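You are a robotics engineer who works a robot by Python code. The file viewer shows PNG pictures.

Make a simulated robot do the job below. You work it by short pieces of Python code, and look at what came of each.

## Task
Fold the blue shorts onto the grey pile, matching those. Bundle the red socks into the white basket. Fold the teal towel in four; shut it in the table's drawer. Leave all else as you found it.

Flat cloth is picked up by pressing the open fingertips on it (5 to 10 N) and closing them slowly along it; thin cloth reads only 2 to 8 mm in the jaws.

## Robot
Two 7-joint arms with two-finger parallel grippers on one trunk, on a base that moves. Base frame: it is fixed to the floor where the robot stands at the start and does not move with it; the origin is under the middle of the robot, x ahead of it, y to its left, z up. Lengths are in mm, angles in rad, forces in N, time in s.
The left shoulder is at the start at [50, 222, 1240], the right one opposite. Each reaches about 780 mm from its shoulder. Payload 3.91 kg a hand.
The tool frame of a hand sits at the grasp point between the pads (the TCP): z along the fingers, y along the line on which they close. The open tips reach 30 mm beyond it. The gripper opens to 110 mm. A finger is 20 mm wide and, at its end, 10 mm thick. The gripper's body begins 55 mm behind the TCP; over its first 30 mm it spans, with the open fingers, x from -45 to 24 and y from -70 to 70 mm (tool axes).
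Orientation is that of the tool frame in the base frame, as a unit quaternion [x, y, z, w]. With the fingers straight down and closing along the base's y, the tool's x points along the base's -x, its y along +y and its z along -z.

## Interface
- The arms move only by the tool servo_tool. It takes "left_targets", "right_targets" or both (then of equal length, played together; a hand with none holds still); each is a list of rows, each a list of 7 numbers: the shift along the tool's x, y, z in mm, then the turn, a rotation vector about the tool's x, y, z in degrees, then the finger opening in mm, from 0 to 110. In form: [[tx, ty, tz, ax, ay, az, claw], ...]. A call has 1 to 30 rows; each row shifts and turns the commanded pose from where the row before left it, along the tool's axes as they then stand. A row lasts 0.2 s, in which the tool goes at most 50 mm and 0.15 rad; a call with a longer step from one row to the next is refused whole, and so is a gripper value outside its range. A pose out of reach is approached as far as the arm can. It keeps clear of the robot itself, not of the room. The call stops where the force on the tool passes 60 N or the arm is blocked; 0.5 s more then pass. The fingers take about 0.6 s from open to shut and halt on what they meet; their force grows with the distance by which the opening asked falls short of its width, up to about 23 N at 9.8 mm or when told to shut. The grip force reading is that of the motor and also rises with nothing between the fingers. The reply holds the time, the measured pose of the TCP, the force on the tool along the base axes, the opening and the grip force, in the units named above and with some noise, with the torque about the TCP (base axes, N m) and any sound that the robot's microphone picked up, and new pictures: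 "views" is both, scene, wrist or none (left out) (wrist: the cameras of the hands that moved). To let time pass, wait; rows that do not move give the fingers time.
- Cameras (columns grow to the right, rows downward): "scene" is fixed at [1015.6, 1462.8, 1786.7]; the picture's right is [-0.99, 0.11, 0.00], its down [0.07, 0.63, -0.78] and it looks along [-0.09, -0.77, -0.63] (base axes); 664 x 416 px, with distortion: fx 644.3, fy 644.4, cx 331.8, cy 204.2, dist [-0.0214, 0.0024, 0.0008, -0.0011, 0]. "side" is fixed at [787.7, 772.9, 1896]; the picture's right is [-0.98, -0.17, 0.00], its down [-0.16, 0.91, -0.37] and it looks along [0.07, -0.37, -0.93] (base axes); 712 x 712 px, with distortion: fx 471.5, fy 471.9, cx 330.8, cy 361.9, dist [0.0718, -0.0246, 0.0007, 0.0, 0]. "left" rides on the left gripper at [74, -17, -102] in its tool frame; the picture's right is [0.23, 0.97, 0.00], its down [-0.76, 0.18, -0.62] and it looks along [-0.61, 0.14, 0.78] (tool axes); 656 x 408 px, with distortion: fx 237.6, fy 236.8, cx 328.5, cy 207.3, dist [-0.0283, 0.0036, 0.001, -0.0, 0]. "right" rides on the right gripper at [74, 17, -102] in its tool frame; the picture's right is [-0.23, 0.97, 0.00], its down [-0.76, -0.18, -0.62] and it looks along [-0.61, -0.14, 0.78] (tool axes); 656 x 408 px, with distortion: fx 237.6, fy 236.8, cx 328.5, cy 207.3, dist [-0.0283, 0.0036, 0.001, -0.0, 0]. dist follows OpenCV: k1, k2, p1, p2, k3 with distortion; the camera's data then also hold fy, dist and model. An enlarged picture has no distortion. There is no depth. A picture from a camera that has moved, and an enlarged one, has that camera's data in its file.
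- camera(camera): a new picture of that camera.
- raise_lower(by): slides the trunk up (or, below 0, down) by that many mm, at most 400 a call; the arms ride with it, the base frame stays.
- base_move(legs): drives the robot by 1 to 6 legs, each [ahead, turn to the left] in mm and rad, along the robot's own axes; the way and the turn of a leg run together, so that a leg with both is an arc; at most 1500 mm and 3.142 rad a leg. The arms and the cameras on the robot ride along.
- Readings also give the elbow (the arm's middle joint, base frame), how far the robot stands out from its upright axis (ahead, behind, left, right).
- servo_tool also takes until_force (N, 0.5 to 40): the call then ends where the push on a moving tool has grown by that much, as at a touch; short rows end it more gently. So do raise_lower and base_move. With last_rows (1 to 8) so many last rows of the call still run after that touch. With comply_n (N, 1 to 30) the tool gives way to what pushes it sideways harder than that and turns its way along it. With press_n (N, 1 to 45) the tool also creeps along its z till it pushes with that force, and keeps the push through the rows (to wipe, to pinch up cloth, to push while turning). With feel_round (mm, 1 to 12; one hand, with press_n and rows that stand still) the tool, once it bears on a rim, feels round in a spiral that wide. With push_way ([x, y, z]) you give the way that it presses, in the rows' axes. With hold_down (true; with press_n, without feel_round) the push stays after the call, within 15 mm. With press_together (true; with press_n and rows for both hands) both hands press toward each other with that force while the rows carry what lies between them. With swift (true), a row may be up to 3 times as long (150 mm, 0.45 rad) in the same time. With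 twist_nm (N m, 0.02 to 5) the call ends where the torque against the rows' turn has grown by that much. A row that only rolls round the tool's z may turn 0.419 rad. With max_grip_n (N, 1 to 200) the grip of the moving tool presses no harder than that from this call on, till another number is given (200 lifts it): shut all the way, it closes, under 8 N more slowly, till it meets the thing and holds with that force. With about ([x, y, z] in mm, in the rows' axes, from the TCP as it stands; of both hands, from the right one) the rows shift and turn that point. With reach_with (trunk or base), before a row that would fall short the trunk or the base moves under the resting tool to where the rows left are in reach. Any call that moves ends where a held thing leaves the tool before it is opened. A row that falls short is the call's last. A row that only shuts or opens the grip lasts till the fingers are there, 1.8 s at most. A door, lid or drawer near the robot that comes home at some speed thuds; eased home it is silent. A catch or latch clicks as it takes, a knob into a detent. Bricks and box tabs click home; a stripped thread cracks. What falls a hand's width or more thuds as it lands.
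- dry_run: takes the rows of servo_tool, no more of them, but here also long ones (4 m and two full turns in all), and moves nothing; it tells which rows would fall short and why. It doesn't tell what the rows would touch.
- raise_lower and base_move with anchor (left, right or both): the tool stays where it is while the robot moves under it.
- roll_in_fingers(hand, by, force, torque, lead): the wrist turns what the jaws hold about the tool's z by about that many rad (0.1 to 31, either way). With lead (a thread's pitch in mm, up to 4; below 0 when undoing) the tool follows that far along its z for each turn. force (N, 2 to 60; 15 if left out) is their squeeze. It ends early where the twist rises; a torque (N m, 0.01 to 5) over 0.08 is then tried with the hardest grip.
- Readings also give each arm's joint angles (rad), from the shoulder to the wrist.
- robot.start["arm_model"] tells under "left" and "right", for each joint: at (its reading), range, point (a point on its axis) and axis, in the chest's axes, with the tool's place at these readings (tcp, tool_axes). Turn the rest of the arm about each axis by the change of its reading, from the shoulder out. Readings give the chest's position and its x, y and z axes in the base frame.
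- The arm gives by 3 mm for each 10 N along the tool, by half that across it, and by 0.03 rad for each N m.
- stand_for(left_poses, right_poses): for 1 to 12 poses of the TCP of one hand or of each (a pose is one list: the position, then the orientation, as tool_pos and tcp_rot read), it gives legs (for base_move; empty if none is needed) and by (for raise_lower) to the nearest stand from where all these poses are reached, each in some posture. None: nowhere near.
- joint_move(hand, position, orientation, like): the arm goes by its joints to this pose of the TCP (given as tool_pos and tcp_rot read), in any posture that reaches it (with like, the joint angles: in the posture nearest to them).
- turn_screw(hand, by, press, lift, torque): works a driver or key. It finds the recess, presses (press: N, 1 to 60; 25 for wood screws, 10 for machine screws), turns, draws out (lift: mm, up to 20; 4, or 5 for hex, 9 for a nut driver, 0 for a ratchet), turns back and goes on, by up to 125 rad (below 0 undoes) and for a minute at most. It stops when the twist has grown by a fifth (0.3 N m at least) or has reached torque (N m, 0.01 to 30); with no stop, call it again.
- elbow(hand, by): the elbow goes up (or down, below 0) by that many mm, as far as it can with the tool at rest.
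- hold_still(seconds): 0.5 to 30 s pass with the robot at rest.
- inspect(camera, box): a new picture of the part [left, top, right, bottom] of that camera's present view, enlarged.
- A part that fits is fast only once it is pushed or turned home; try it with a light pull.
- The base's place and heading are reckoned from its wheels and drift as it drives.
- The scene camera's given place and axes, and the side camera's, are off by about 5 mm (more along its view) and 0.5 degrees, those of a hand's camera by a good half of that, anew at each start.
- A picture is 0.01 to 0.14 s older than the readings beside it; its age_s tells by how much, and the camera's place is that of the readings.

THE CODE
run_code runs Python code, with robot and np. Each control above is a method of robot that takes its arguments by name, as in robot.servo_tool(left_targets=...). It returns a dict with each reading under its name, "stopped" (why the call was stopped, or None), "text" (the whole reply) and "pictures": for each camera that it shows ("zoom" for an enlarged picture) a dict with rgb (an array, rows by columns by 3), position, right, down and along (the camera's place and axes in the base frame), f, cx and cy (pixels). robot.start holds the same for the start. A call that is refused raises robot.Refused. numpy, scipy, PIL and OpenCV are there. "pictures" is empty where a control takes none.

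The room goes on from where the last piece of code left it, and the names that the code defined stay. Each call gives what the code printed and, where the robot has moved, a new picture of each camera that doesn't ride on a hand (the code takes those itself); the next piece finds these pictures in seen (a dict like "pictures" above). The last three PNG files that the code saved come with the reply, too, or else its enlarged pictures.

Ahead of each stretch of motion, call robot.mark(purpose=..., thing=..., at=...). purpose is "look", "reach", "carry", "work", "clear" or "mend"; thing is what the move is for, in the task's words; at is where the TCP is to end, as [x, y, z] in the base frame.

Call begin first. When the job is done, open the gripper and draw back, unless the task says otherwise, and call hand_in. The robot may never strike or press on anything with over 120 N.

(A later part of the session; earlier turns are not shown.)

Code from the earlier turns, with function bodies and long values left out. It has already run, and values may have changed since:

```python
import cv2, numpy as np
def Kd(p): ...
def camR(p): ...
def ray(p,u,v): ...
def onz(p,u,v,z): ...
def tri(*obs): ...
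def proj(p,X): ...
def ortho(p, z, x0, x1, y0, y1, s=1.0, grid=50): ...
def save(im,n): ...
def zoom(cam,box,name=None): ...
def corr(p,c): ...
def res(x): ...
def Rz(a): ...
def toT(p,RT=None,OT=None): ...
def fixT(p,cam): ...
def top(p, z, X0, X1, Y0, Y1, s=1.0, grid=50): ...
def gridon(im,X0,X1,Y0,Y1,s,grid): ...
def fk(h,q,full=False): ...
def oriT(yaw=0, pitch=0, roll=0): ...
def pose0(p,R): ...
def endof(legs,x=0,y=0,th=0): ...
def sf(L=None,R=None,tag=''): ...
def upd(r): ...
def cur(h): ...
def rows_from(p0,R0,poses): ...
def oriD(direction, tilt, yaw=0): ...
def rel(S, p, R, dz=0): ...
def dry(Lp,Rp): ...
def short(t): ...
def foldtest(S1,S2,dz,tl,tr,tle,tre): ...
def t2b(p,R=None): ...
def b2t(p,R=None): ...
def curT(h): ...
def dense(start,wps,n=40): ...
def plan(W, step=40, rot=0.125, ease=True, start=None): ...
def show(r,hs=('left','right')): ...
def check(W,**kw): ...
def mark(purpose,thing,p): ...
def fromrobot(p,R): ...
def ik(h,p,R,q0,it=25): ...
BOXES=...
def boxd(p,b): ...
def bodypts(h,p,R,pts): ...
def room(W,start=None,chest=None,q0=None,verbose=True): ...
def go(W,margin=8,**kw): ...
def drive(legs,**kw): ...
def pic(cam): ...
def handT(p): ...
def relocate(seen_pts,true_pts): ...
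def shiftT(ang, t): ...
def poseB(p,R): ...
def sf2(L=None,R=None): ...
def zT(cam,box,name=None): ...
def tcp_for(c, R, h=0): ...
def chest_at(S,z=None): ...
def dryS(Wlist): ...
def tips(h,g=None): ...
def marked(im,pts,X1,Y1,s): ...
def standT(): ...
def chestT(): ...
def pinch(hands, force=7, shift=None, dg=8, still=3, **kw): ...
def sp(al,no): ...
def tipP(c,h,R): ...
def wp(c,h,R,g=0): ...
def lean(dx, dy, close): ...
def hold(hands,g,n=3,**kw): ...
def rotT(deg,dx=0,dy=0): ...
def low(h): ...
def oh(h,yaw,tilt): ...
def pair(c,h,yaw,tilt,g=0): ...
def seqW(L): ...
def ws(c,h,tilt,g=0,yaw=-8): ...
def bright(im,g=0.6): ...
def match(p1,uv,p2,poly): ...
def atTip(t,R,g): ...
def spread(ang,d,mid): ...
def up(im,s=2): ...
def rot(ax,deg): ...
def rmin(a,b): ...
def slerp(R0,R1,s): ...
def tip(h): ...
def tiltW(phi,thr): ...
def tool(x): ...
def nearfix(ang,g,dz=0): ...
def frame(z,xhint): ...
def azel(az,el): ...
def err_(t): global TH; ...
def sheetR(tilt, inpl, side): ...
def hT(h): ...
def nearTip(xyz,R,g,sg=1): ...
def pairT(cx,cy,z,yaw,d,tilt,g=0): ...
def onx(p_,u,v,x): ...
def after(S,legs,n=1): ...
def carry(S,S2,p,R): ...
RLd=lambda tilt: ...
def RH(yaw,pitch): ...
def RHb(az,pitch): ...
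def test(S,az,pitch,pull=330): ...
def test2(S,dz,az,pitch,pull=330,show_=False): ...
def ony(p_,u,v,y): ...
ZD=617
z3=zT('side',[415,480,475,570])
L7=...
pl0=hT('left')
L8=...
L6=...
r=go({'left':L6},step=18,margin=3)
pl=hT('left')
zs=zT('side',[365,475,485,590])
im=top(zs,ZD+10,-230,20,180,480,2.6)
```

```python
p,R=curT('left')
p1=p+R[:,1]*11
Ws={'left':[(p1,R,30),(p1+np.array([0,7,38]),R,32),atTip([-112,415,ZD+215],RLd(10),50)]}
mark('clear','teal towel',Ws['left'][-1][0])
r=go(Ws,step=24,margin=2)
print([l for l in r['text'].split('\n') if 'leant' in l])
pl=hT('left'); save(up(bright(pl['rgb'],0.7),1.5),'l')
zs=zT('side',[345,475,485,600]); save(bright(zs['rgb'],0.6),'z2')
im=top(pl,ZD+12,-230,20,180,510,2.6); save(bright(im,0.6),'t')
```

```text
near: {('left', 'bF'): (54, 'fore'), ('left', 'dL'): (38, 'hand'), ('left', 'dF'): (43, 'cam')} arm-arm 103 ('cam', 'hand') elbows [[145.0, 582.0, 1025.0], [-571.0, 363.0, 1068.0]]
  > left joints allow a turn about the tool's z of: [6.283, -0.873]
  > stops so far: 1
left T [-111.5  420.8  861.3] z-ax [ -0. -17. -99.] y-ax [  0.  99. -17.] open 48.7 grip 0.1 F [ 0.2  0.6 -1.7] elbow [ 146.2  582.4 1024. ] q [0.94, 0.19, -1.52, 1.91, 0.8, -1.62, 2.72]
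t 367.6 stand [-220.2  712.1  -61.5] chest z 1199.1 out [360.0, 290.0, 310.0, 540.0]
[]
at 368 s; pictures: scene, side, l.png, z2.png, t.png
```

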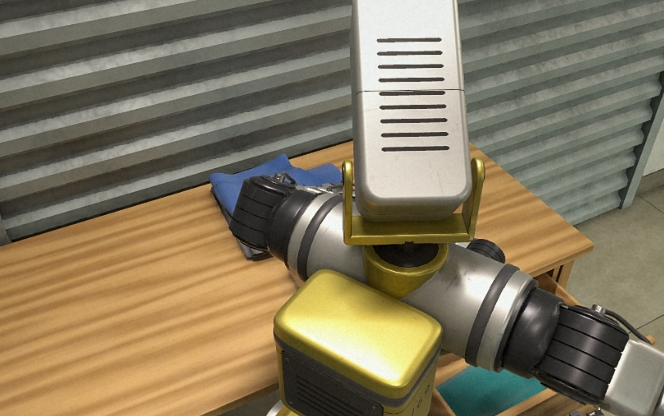

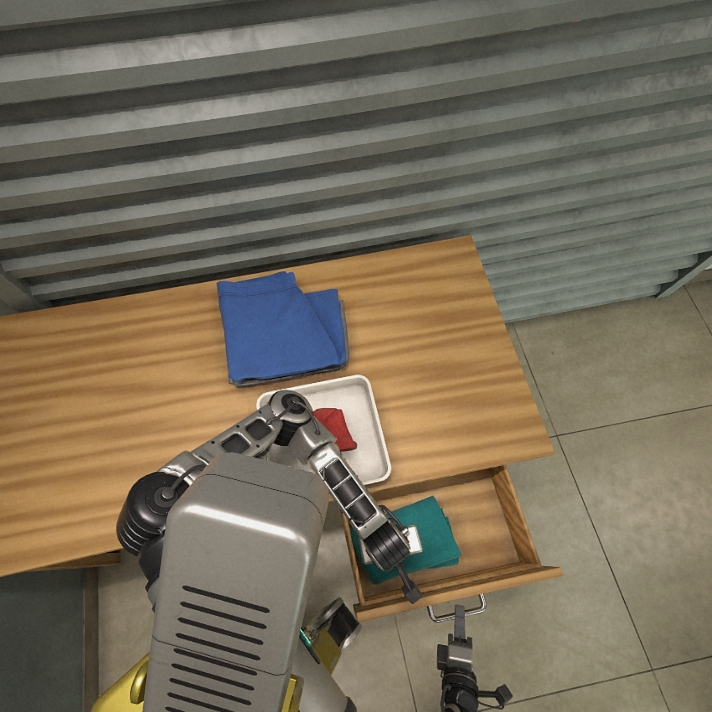

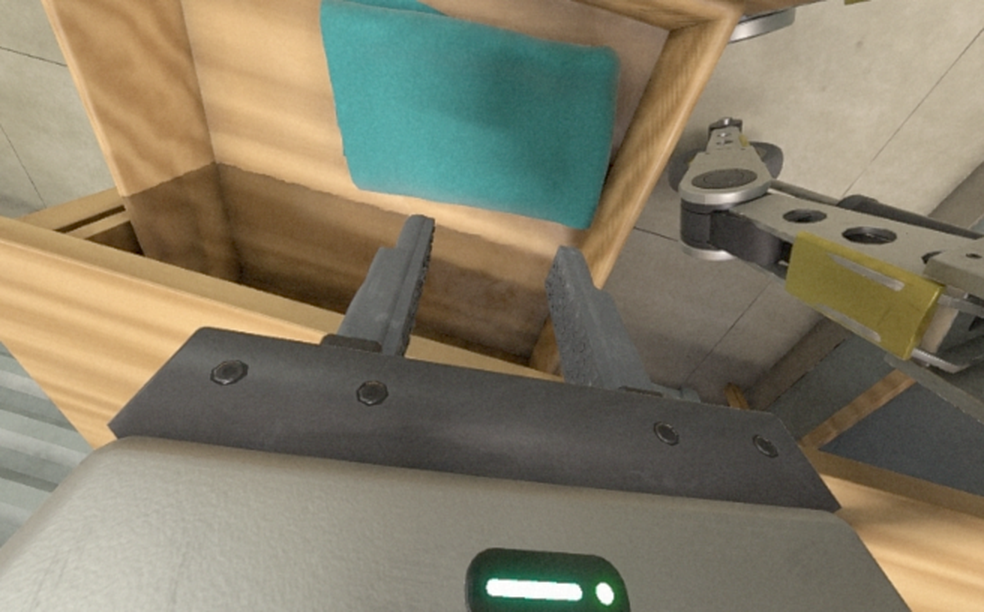

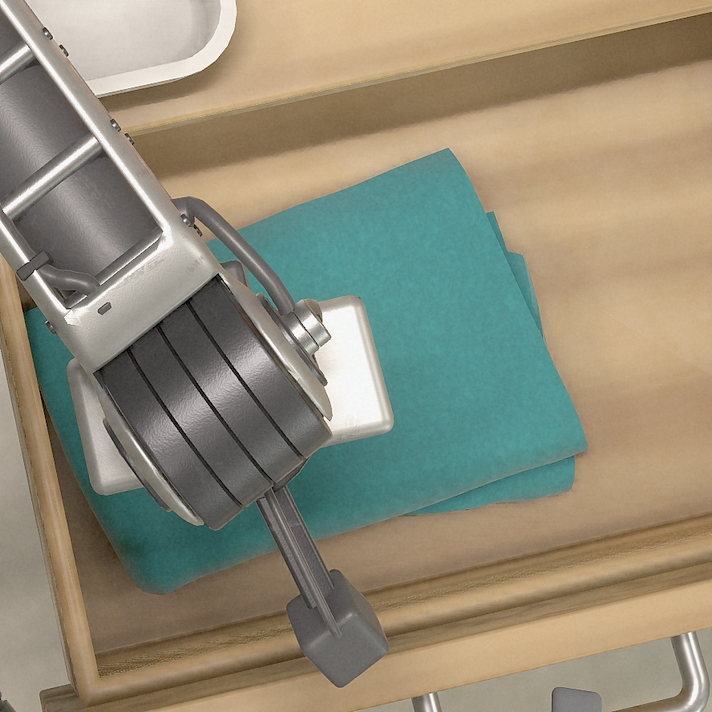

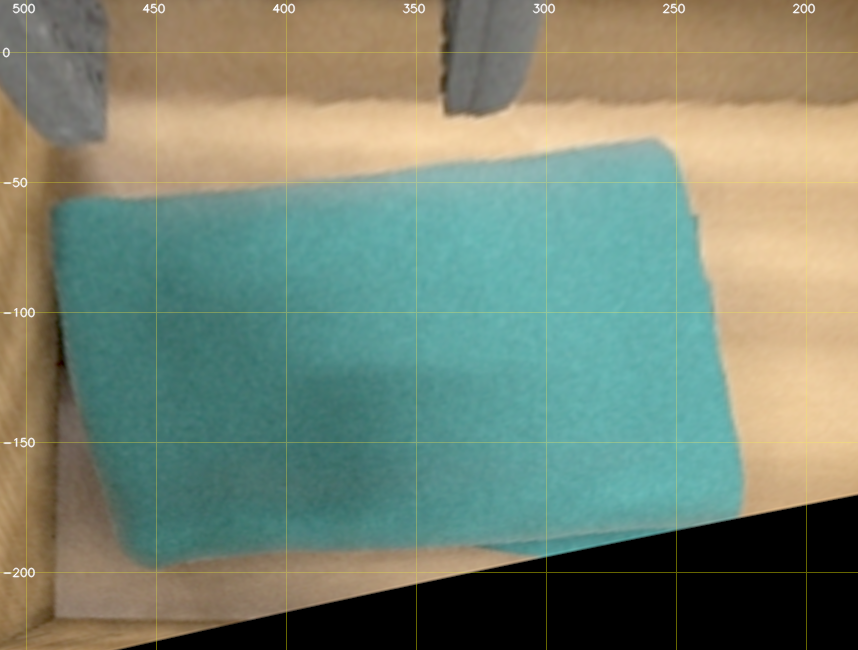

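```python
z3=zT('side',[420,488,474,575]); save(bright(z3['rgb'],0.55),'z3')
z1=zT('scene',[425,350,560,416]); save(bright(z1['rgb'],0.55),'z1')
zl=zT('left',[190,0,430,160]); save(bright(zl['rgb'],0.55),'l')
```

```text
at 368 s; pictures: z3.png, z1.png, l.png
```

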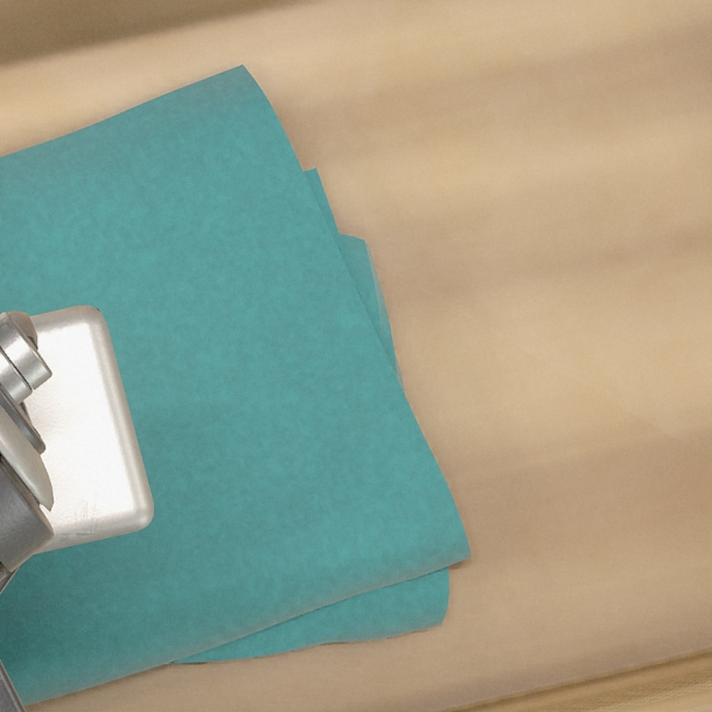

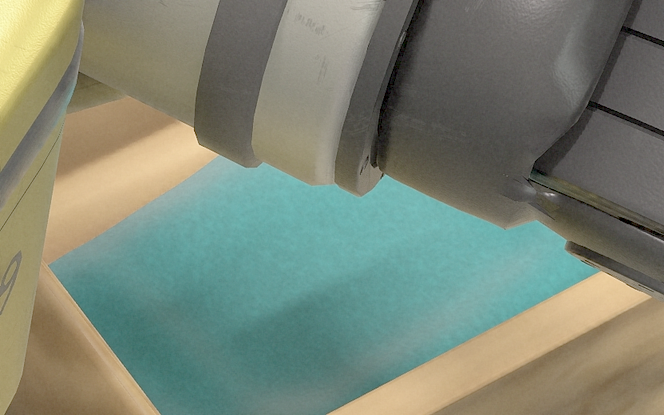

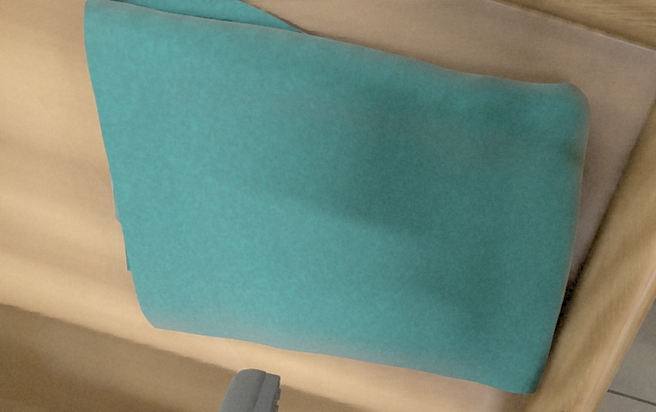

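```python
pR,RRc=curT('right'); pL,RLc=curT('left')
RT_=frame(azel(0,-60),[-1,0,0])
e_=onz(z3,243,66,ZD+8); print('corner',e_,onz(z3,80,138,ZD+8))
t0=np.array([-7,277,ZD+7.5])
Wr=[(pR,RRc,30),(pR-RRc[:,2]*42,RRc,30),
    (np.array([-318,300,850.]),slerp(RRc,RT_,0.4),10),
    atTip(t0-RT_[:,2]*215+np.array([-20,0,0]),RT_,0),
    atTip(t0-RT_[:,2]*60+np.array([6,0,0]),RT_,0)]
RLe_=RLd(20)
Wl=[(pL+np.array([3,0,25]),RLc,55),(pL+np.array([20,-5,80]),RLc,60),atTip([0,400,990],slerp(RLc,RLe_,0.5),70),atTip([75,400,1010],RLe_,80),atTip([80,400,1012],RLe_,80)]
Wfull={'right':Wr+[atTip(t0,RT_,0),atTip(t0+[-41,0,0],RT_,0)],'left':Wl+[Wl[-1]]*2}
print(room(Wfull)); print(check({'right':Wr,'left':Wl}))
```

```text
corner [-25.1 258.  625. ] [-35.5 313.6 625. ]
near: {('right', 'pillar'): (20, 'elbow'), ('right', 'table'): (25, 'palm'), ('right', 'dF'): (23, 'cam'), ('right', 'dB'): (-6, 'tip')} arm-arm 218 ('cam', 'hand') elbows [[265.0, 670.0, 1114.0], [-362.0, 331.0, 1012.0]]
(-6, np.float64(218.0819156951609), {'left': array([ 1.2,  0.7, -1. ,  2.2,  1.2, -1.7,  2.3]), 'right': array([ 0.9,  0.3, -1.8,  1. ,  1.4, -0.3, -0.4])})
(20, 'every row is in reach')
at 368 s; pictures: scene, side
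```

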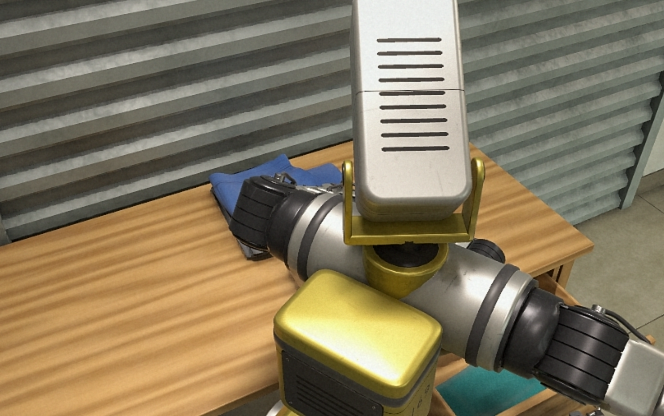

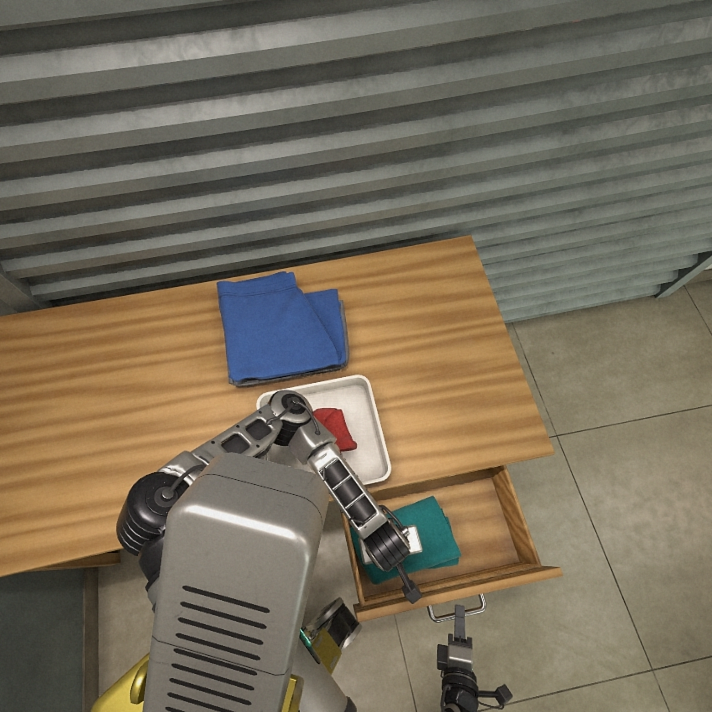

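```python
Wr[1]=(pR-RRc[:,2]*30+np.array([0,0,2]),RRc,30)
Wr[2]=(np.array([-288,292,835.]),slerp(RRc,RT_,0.45),10)
Wr[3]=atTip(t0-RT_[:,2]*215+np.array([-18,0,0]),RT_,0)
o=room({'right':Wr,'left':Wl})
assert o[0]>=20
mark('reach','teal towel',Wr[-1][0])
r=go({'right':Wr,'left':Wl},step=34,rot=0.135,margin=18)
print([l for l in r['text'].split('\n') if 'leant' in l])
pr=hT('right'); save(up(bright(pr['rgb'],0.7),1.5),'r')
im=top(pr,ZD+8,-150,40,180,400,3); save(bright(im,0.6),'t')
```

```text
near: {('right', 'pillar'): (41, 'elbow'), ('right', 'table'): (41, 'hand'), ('right', 'dF'): (22, 'tip'), ('right', 'dB'): (46, 'tip')} arm-arm 218 ('cam', 'hand') elbows [[265.0, 670.0, 1114.0], [-349.0, 298.0, 1066.0]]
near: {('right', 'pillar'): (41, 'elbow'), ('right', 'table'): (41, 'hand'), ('right', 'dF'): (22, 'tip'), ('right', 'dB'): (46, 'tip')} arm-arm 218 ('cam', 'hand') elbows [[265.0, 670.0, 1114.0], [-349.0, 298.0, 1066.0]]
  > left joints allow a turn about the tool's z of: [5.411, -0.698]
  > right joints allow a turn about the tool's z of: [3.84, -3.491]
  > stops so far: 1
right T [-46.1 277.5 701.8] z-ax [ 50.   0. -86.] y-ax [ -0. 100.   0.] open 0.0 grip 16.1 F [ 2.9  1.1 -0.2] elbow [-349.7  299.3 1065. ] q [1.11, 0.36, -2.07, 1.21, 1.36, -0.3, -0.05]
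left T [  78.4  410.8 1041.8] z-ax [  1. -34. -94.] y-ax [  0.  94. -34.] open 79.7 grip 0.1 F [-0.5 -0.6 -1.5] elbow [ 268.6  670.1 1127. ] q [1.22, 0.74, -1.09, 2.17, 1.21, -1.67, 2.36]
t 372.2 stand [-220.2  712.2  -61.5] chest z 1199.4 out [510.0, 290.0, 480.0, 380.0]
[]
at 372 s; pictures: scene, side, r.png, t.png
```

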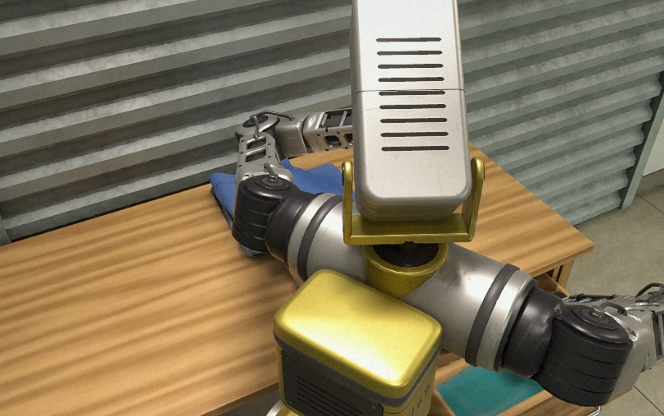

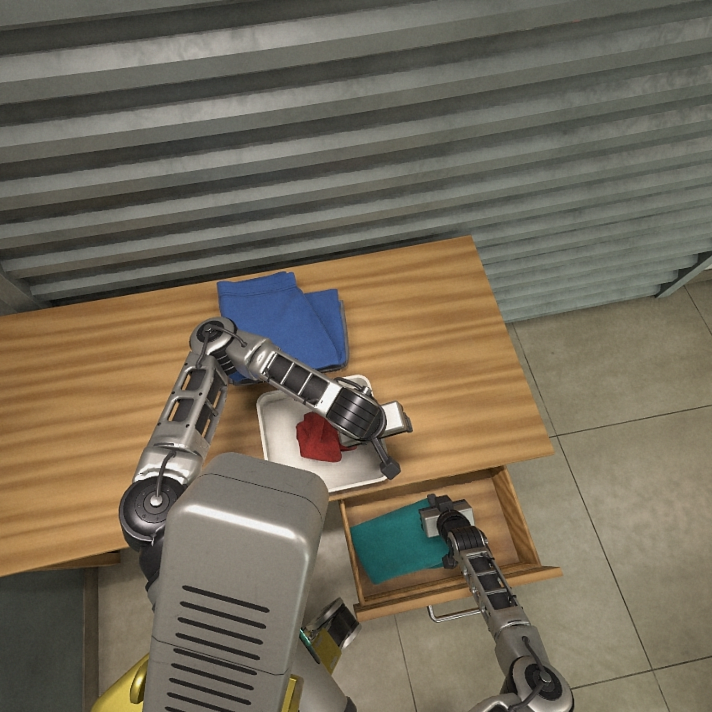

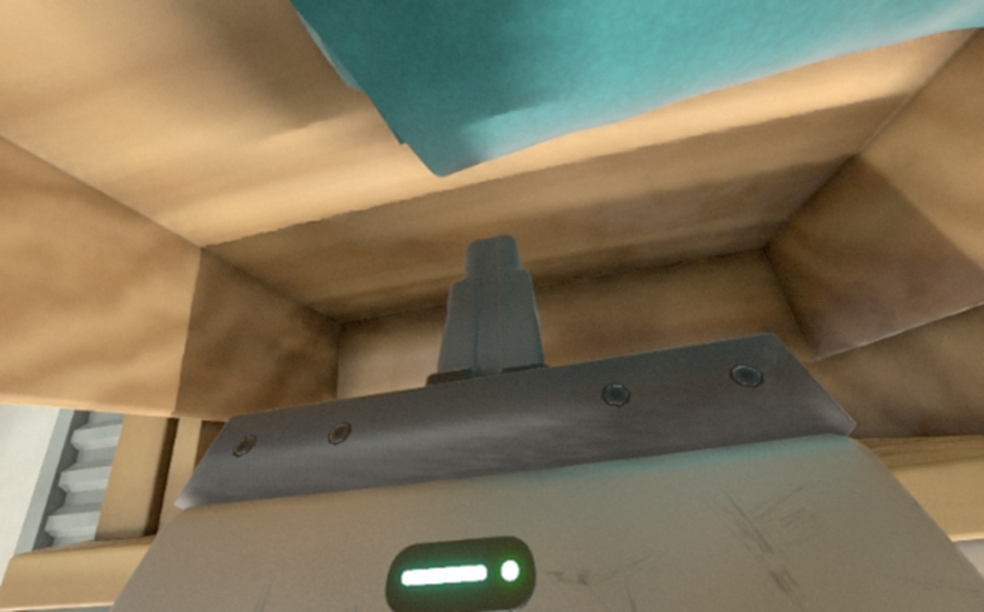

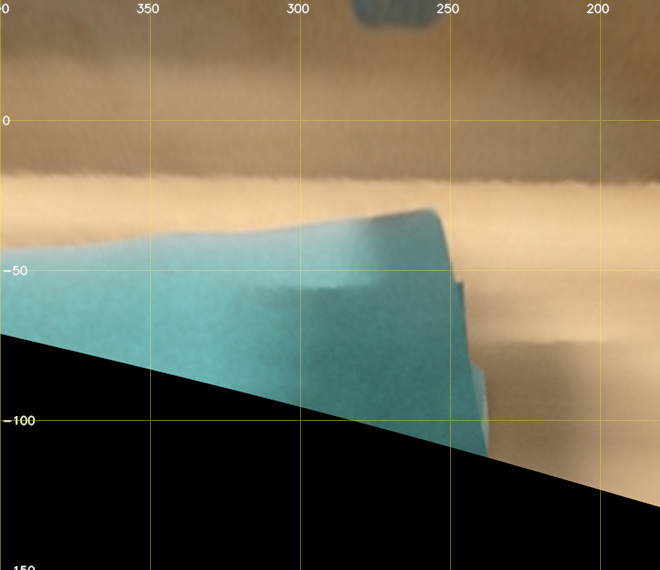

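```python
t0=np.array([-7,274,ZD+6.0])
mark('work','teal towel',atTip(t0+[-39,0,0],RT_,0)[0])
r=go({'right':[atTip(t0+[-6,0,16],RT_,0),atTip(t0+[-4,0,1],RT_,0),atTip(t0+[-20,0,0],RT_,0),atTip(t0+[-39,0,0],RT_,0)]},step=11,margin=-9)
print([l for l in r['text'].split('\n') if 'leant' in l], tip('right'))
pr=hT('right'); save(up(bright(pr['rgb'],0.7),1.5),'r')
zs=zT('side',[345,475,485,600]); save(bright(zs['rgb'],0.6),'z2')
```

```text
near: {('right', 'table'): (26, 'palm'), ('right', 'dF'): (26, 'cam'), ('right', 'dB'): (-7, 'tip')} arm-arm 261 ('cam', 'fore') elbows [[269.0, 670.0, 1128.0], [-344.0, 323.0, 1027.0]]
  > right joints allow a turn about the tool's z of: [4.189, -2.618]
  > stops so far: 1
right T [-60.5 274.8 649.1] z-ax [ 50.  -0. -87.] y-ax [  0. 100.   0.] open 0.0 grip 16.6 F [ 2.6 -1.2 -0.1] elbow [-344.2  323.8 1027. ] q [0.96, 0.31, -2.02, 0.98, 1.62, -0.25, -0.42]
t 375.1 stand [-220.1  712.2  -61.5] chest z 1199.0 out [510.0, 290.0, 480.0, 370.0]
[] [-45.5 274.7 623.1]
at 375 s; pictures: scene, side, r.png, z2.png
```

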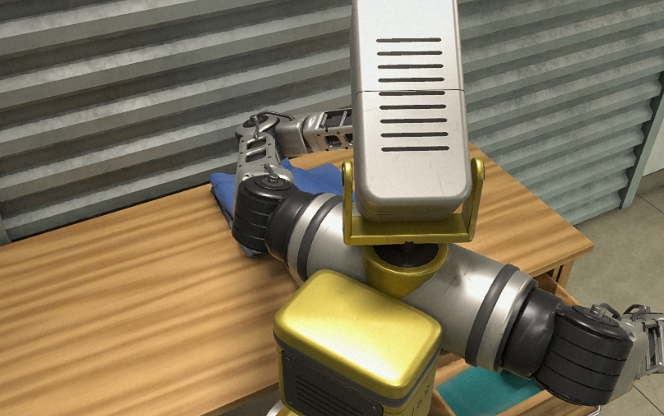

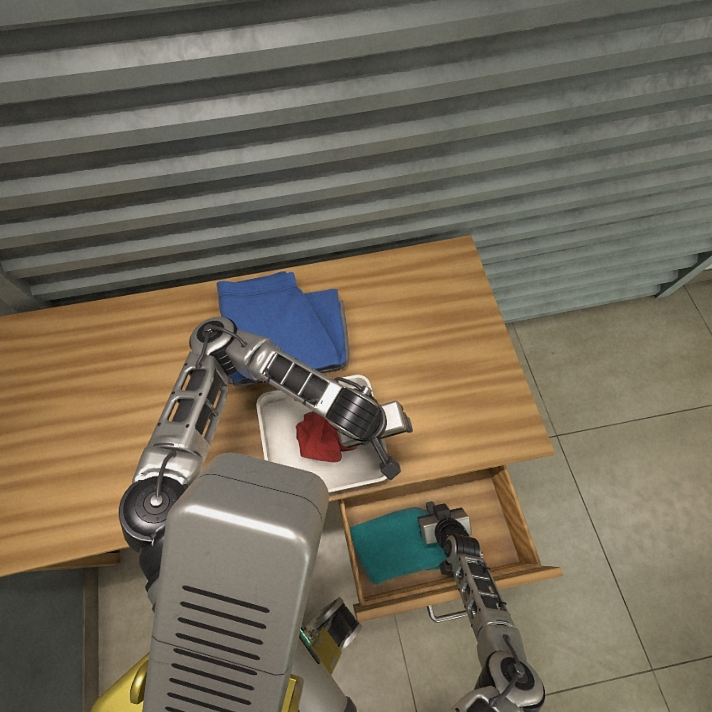

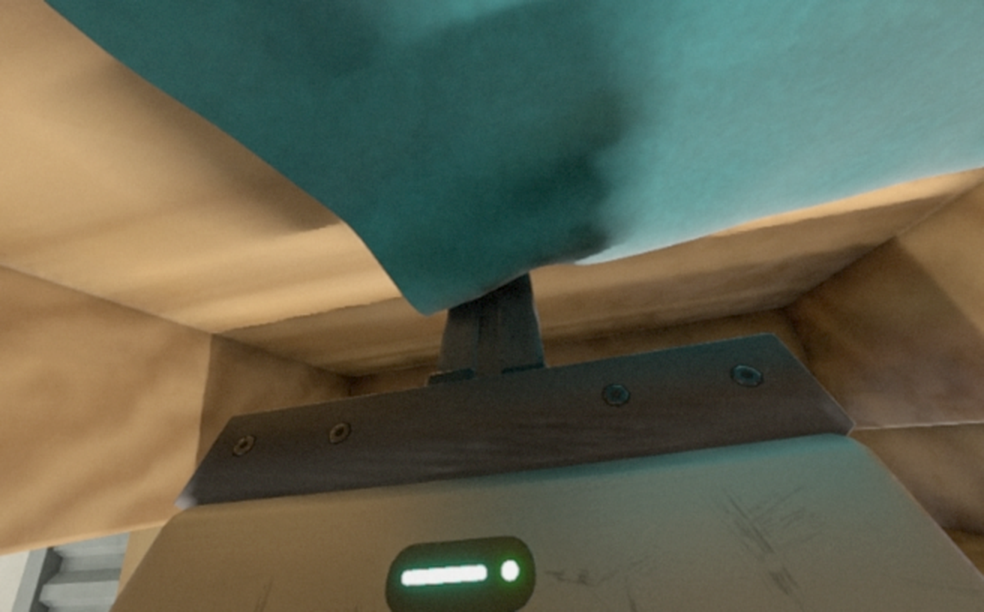

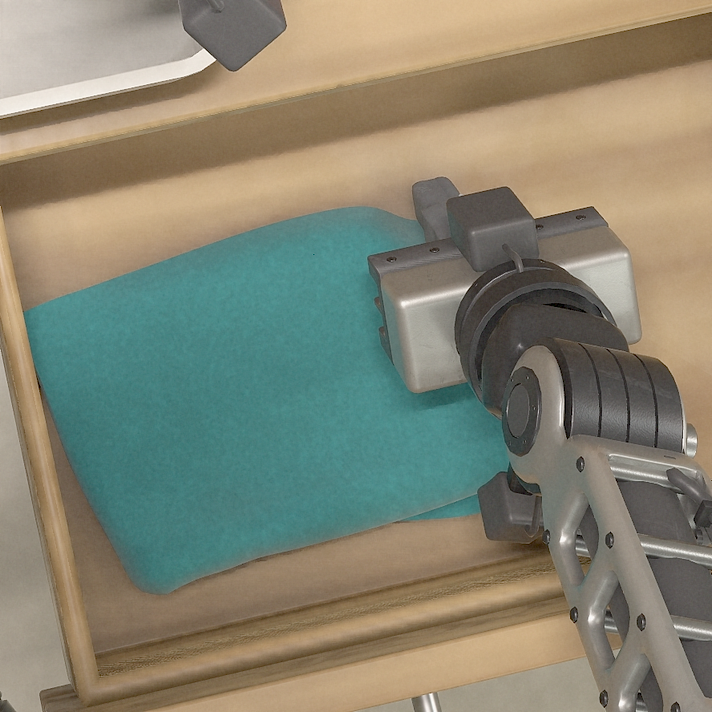

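```python
Wb=[atTip([-24,274,ZD+9],RT_,0),atTip([-16,274,ZD+30],RT_,0),atTip(t0-RT_[:,2]*75+np.array([6,0,0]),RT_,0),atTip(t0-RT_[:,2]*215+np.array([-18,0,0]),RT_,0)]
mark('clear','teal towel',Wb[-1][0])
r=go({'right':Wb},step=24,margin=-9)
pr=hT('right'); save(up(bright(pr['rgb'],0.7),1.5),'r')
zs=zT('side',[345,475,485,600]); save(bright(zs['rgb'],0.6),'z2')
im=top(pr,ZD+10,-230,20,180,510,2.6); save(bright(im,0.6),'t')
```

```text
near: {('right', 'table'): (28, 'palm'), ('right', 'dF'): (22, 'cam'), ('right', 'dB'): (21, 'tip')} arm-arm 241 ('cam', 'wrist') elbows [[269.0, 670.0, 1127.0], [-469.0, 275.0, 1179.0]]
  > right joints allow a turn about the tool's z of: [3.142, -3.491]
  > stops so far: 1
right T [-146.2  273.8  835.9] z-ax [ 50.  -0. -87.] y-ax [  0. 100.   0.] open 0.0 grip 16.5 F [ 3.4  0.8 -0.9] elbow [-482.1  280.6 1159. ] q [1.43, 0.86, -2.09, 1.87, 1.2, -0.48, 0.1]
t 378.1 stand [-220.1  712.1  -61.5] chest z 1198.7 out [470.0, 290.0, 480.0, 510.0]
at 378 s; pictures: scene, side, r.png, z2.png, t.png
```

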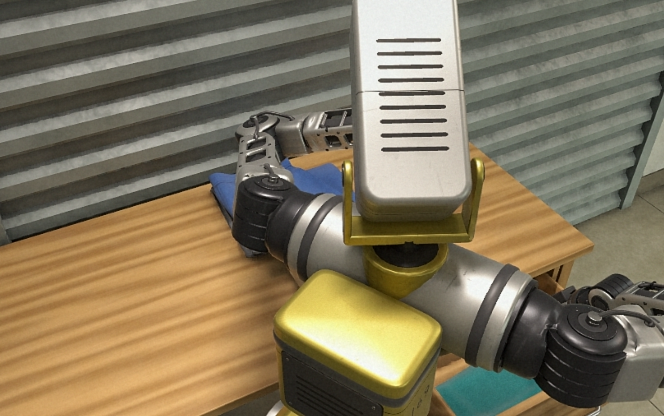

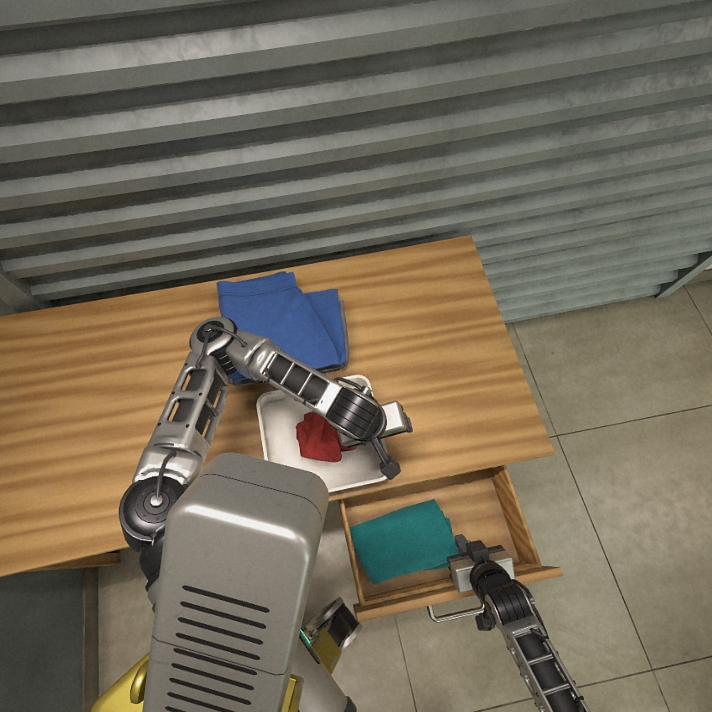

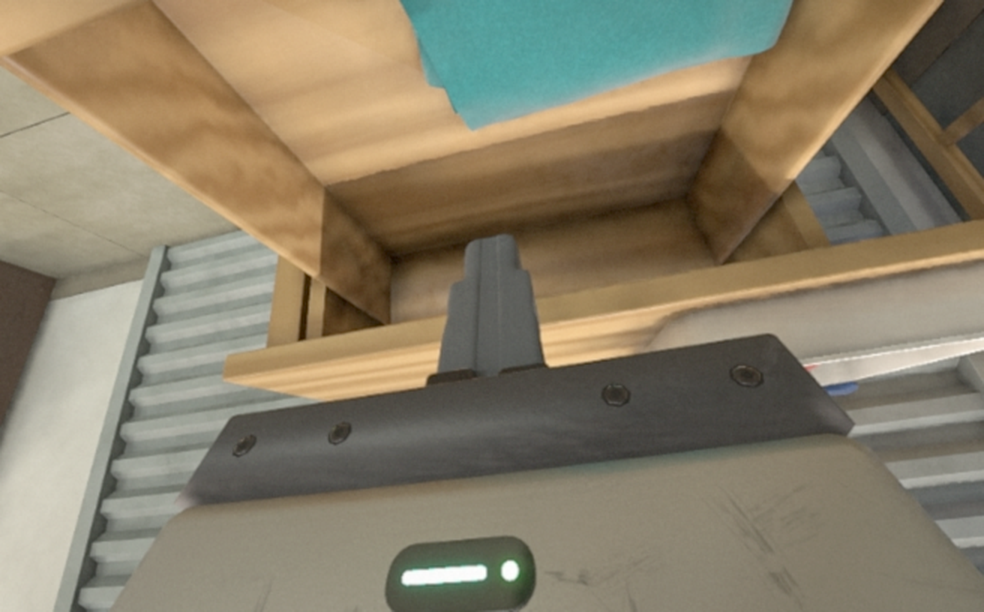

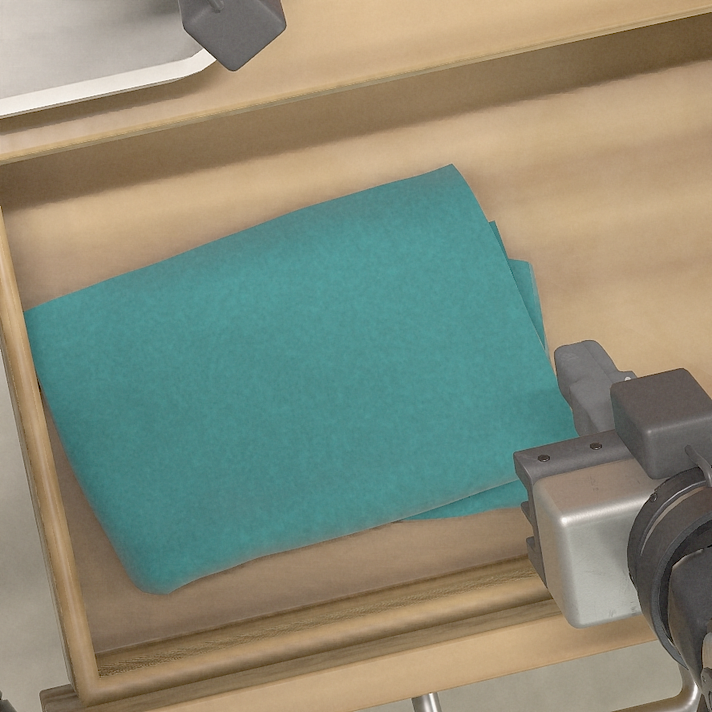

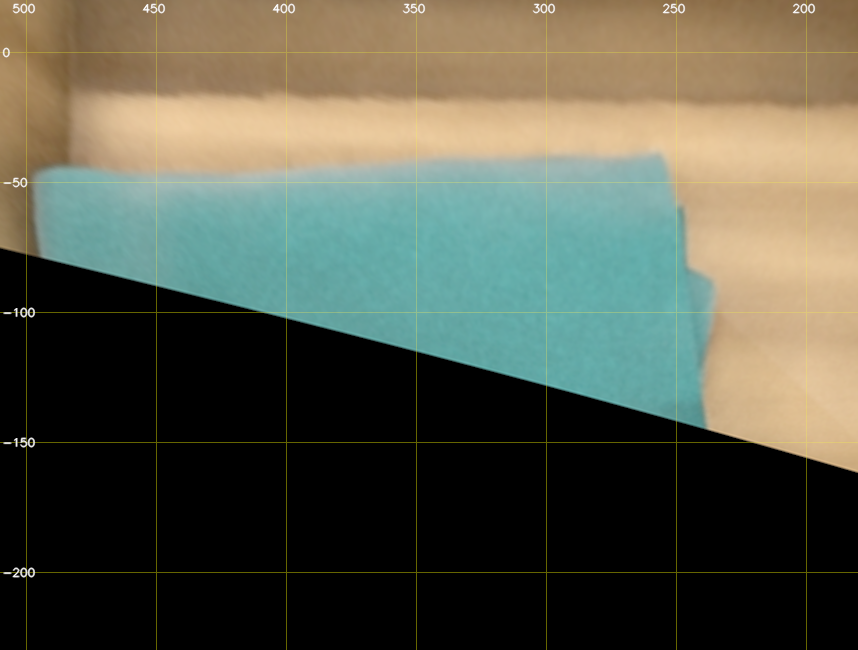

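```python
RS_=frame(azel(-12,-50),[-1,0,0])
p,R=curT('right')
Wp=[atTip([-205,284,818],slerp(R,RS_,0.4),0),atTip([-268,292,800],slerp(R,RS_,0.8),0),atTip([-270,293,752],RS_,0)]
Wq=[atTip([-250,293,747],RS_,0),atTip([-140,293,747],RS_,0),atTip([-24,293,747],RS_,0)]
BF=BOXES['dF']
print(room({'right':Wp}))
mark('reach','drawer',Wp[-1][0])
r=go({'right':Wp},step=30,margin=5)
for k in ('dL','dR','dF','dB'): BOXES.pop(k)
mark('work','drawer',Wq[-1][0])
r=go({'right':Wq},step=20,margin=5)
print([l for l in r['text'].split('\n') if 'leant' in l or 'sound' in l or 'heard' in l])
pr=hT('right'); save(up(bright(pr['rgb'],0.7),1.3),'r')
```

```text
near: {('right', 'pillar'): (56, 'elbow'), ('right', 'dF'): (12, 'tip')} arm-arm 279 ('cam', 'palm') elbows [[269.0, 670.0, 1127.0], [-603.0, 363.0, 1130.0]]
(12, np.float64(279.0188592470153), {'left': array([ 1.2,  0.7, -1.1,  2.2,  1.2, -1.7,  2.4]), 'right': array([ 0.9,  1.3, -1.9,  1.9,  0.4, -0.1,  0.3])})
near: {('right', 'pillar'): (56, 'elbow'), ('right', 'dF'): (12, 'tip')} arm-arm 279 ('cam', 'palm') elbows [[269.0, 670.0, 1127.0], [-603.0, 363.0, 1130.0]]
  > right joints allow a turn about the tool's z of: [4.538, -4.887]
  > stops so far: 1
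right T [-288.9  296.1  775.6] z-ax [ 62. -13. -77.] y-ax [ -1.  98. -17.] open 0.0 grip 17.3 F [ 2.2  0.6 -1.8] elbow [-602.2  362.8 1131. ] q [0.89, 1.29, -1.87, 1.92, 0.52, -0.12, 0.18]
t 380.2 stand [-220.2  712.2  -61.5] chest z 1198.7 out [460.0, 290.0, 480.0, 570.0]
near: {('right', 'table'): (51, 'hand')} arm-arm 223 ('cam', 'wrist') elbows [[269.0, 670.0, 1127.0], [-424.0, 314.0, 1037.0]]
  > right joints allow a turn about the tool's z of: [3.84, -4.887]
  > stops so far: 1
right T [-43.6 296.2 771. ] z-ax [ 63. -13. -77.] y-ax [  0.  99. -17.] open 0.0 grip 17.3 F [-1.4  1.8  0.5] elbow [-425.6  314.4 1036. ] q [0.9, 0.59, -1.63, 1.6, 0.58, -0.54, 0.29]
t 383.4 stand [-220.3  712.2  -61.5] chest z 1198.7 out [480.0, 290.0, 480.0, 430.0]
[]
at 383 s; pictures: scene, side, r.png
```

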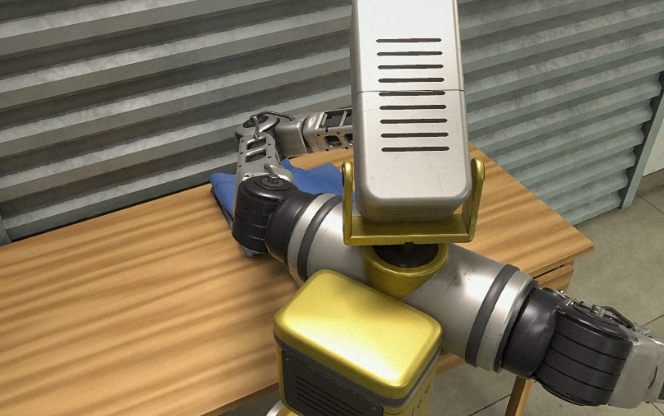

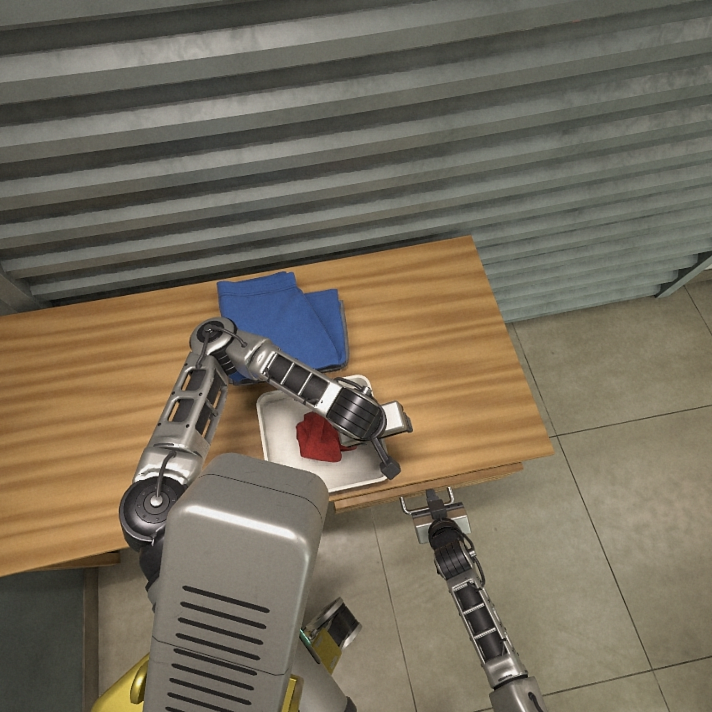

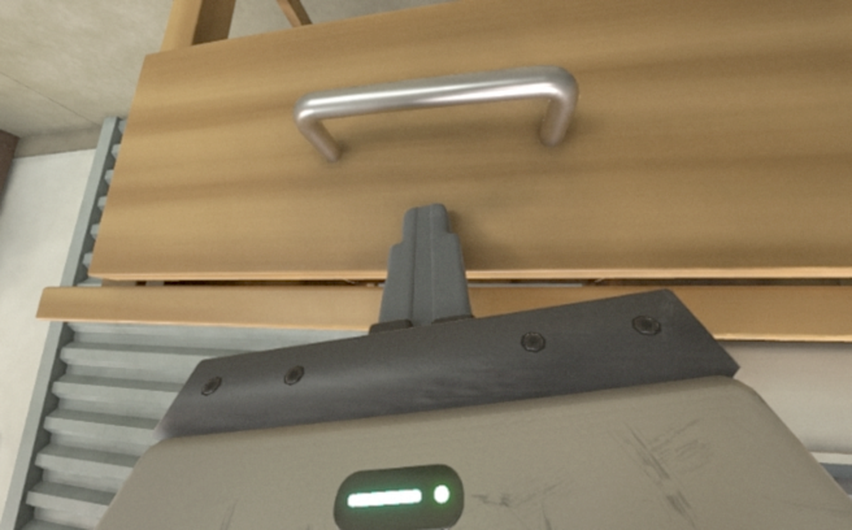

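```python
p,R=curT('right')
d=R.T@np.array([1.,0,0])
mark('work','drawer',p+[22,0,0])
rows=[[*(d*s_),0,0,0,0] for s_ in [4,4,4,3,3,2,2,2,2,2,2]]
r=robot.servo_tool(right_targets=[[float(x) for x in w] for w in rows],until_force=12); upd(r); show(r,('right',))
print(r['stopped'],tip('right')); print([l for l in r['text'].split('\n') if any(k in l for k in ('leant','sound','heard','thud','click'))])
pr=hT('right'); save(up(bright(pr['rgb'],0.7),1.3),'r')
zh=zT('side',[370,430,490,550]); save(bright(zh['rgb'],0.7),'z2')
```

```text
STOPPED: stopped in row 11 (right hand): the force on the tool changed by as much as was asked; the commanded pose now lies on the row's line, as far along as the tool got
  > right joints allow a turn about the tool's z of: [3.84, -4.887]
  > heard: click
  > stops so far: 1
  > stopped in row 11 (right hand): the force on the tool changed by as much as was asked; the commanded pose now lies on the row's line, as far along as the tool got
right T [-22.3 296.1 771.4] z-ax [ 63. -13. -77.] y-ax [  0.  99. -17.] open 0.0 grip 16.6 F [-1.1  2.  -0.2] elbow [-405.7  314.5 1033. ] q [0.91, 0.52, -1.63, 1.55, 0.61, -0.56, 0.28]
t 386.0 stand [-220.3  712.2  -61.5] chest z 1198.7 out [490.0, 290.0, 480.0, 420.0]
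stopped in row 11 (right hand): the force on the tool changed by as much as was asked; the commanded pose now lies on the row's line, as far along as the tool got [ -3.5 292.1 748.4]
['heard: click']
at 386 s; pictures: scene, side, r.png, z2.png
```

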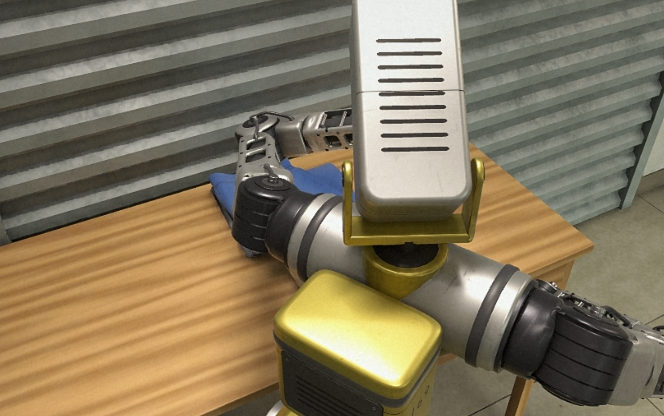

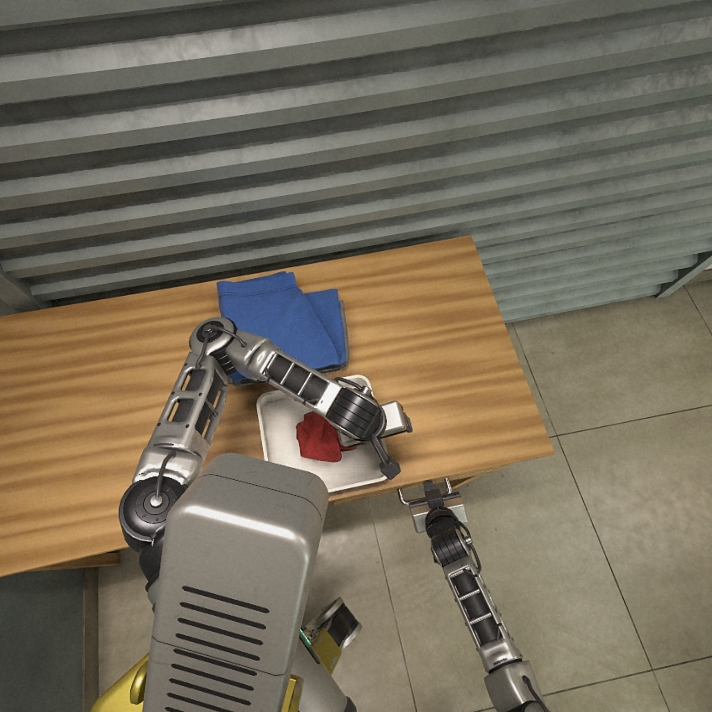

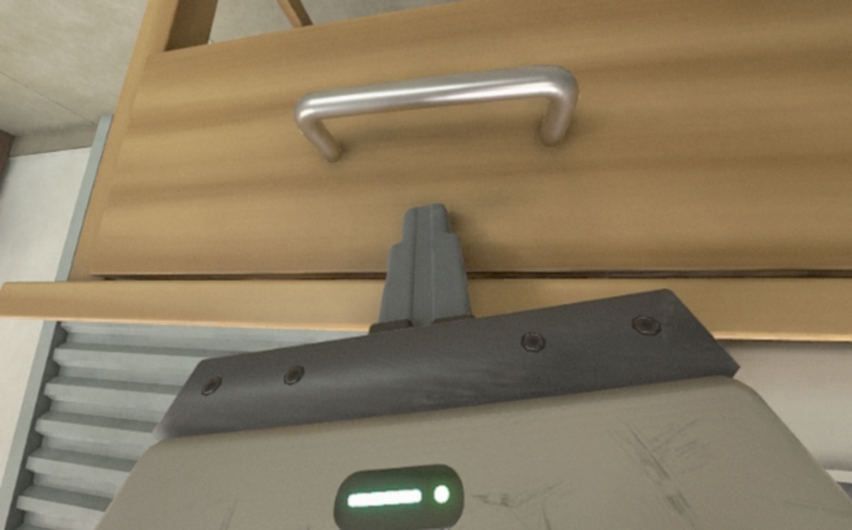

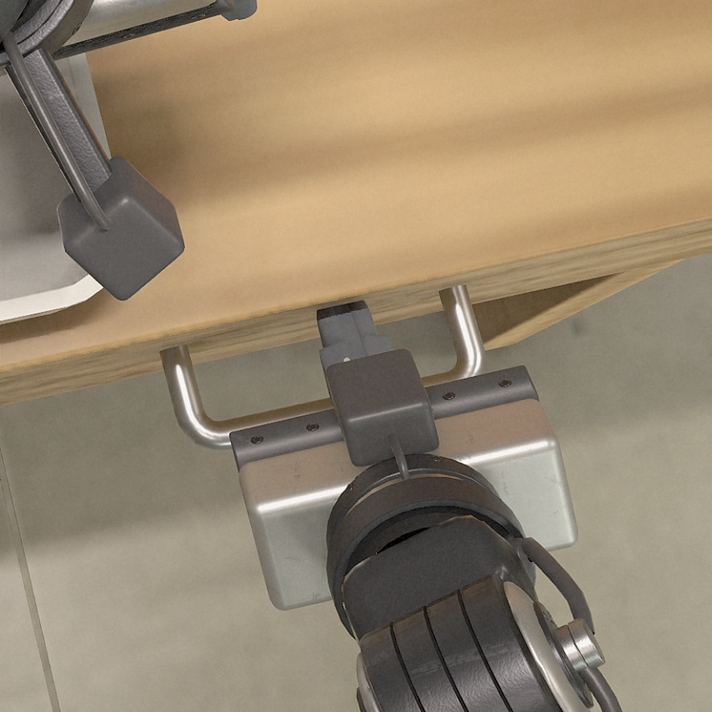

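```python
p,R=curT('right')
We=[(p+np.array([-30,2,16]),R,25),(p+np.array([-105,10,115]),R,80)]
mark('clear','drawer',We[-1][0])
r=go({'right':We},step=35,margin=5)
print([l for l in r['text'].split('\n') if any(k in l for k in ('leant','heard'))])
zh=zT('side',[370,430,490,550]); save(bright(zh['rgb'],0.7),'z2')
zp=zT('side',[195,250,415,510]); save(bright(zp['rgb'],0.8),'z3')
pl=hT('left'); save(up(bright(pl['rgb'],0.8),1.4),'l')
```

```text
near: {} arm-arm 204 ('cam', 'palm') elbows [[269.0, 670.0, 1127.0], [-524.0, 311.0, 1108.0]]
  > right joints allow a turn about the tool's z of: [3.84, -4.363]
  > stops so far: 1
right T [-127.   306.4  885.8] z-ax [ 63. -13. -76.] y-ax [ -0.  99. -17.] open 80.3 grip 0.0 F [ 3.  -0.3 -0.7] elbow [-525.5  312.9 1104. ] q [1.03, 0.98, -1.58, 2.13, 0.73, -0.7, 0.25]
t 387.7 stand [-220.1  712.1  -61.5] chest z 1198.7 out [460.0, 290.0, 480.0, 520.0]
[]
at 388 s; pictures: scene, side, z2.png, z3.png, l.png
```

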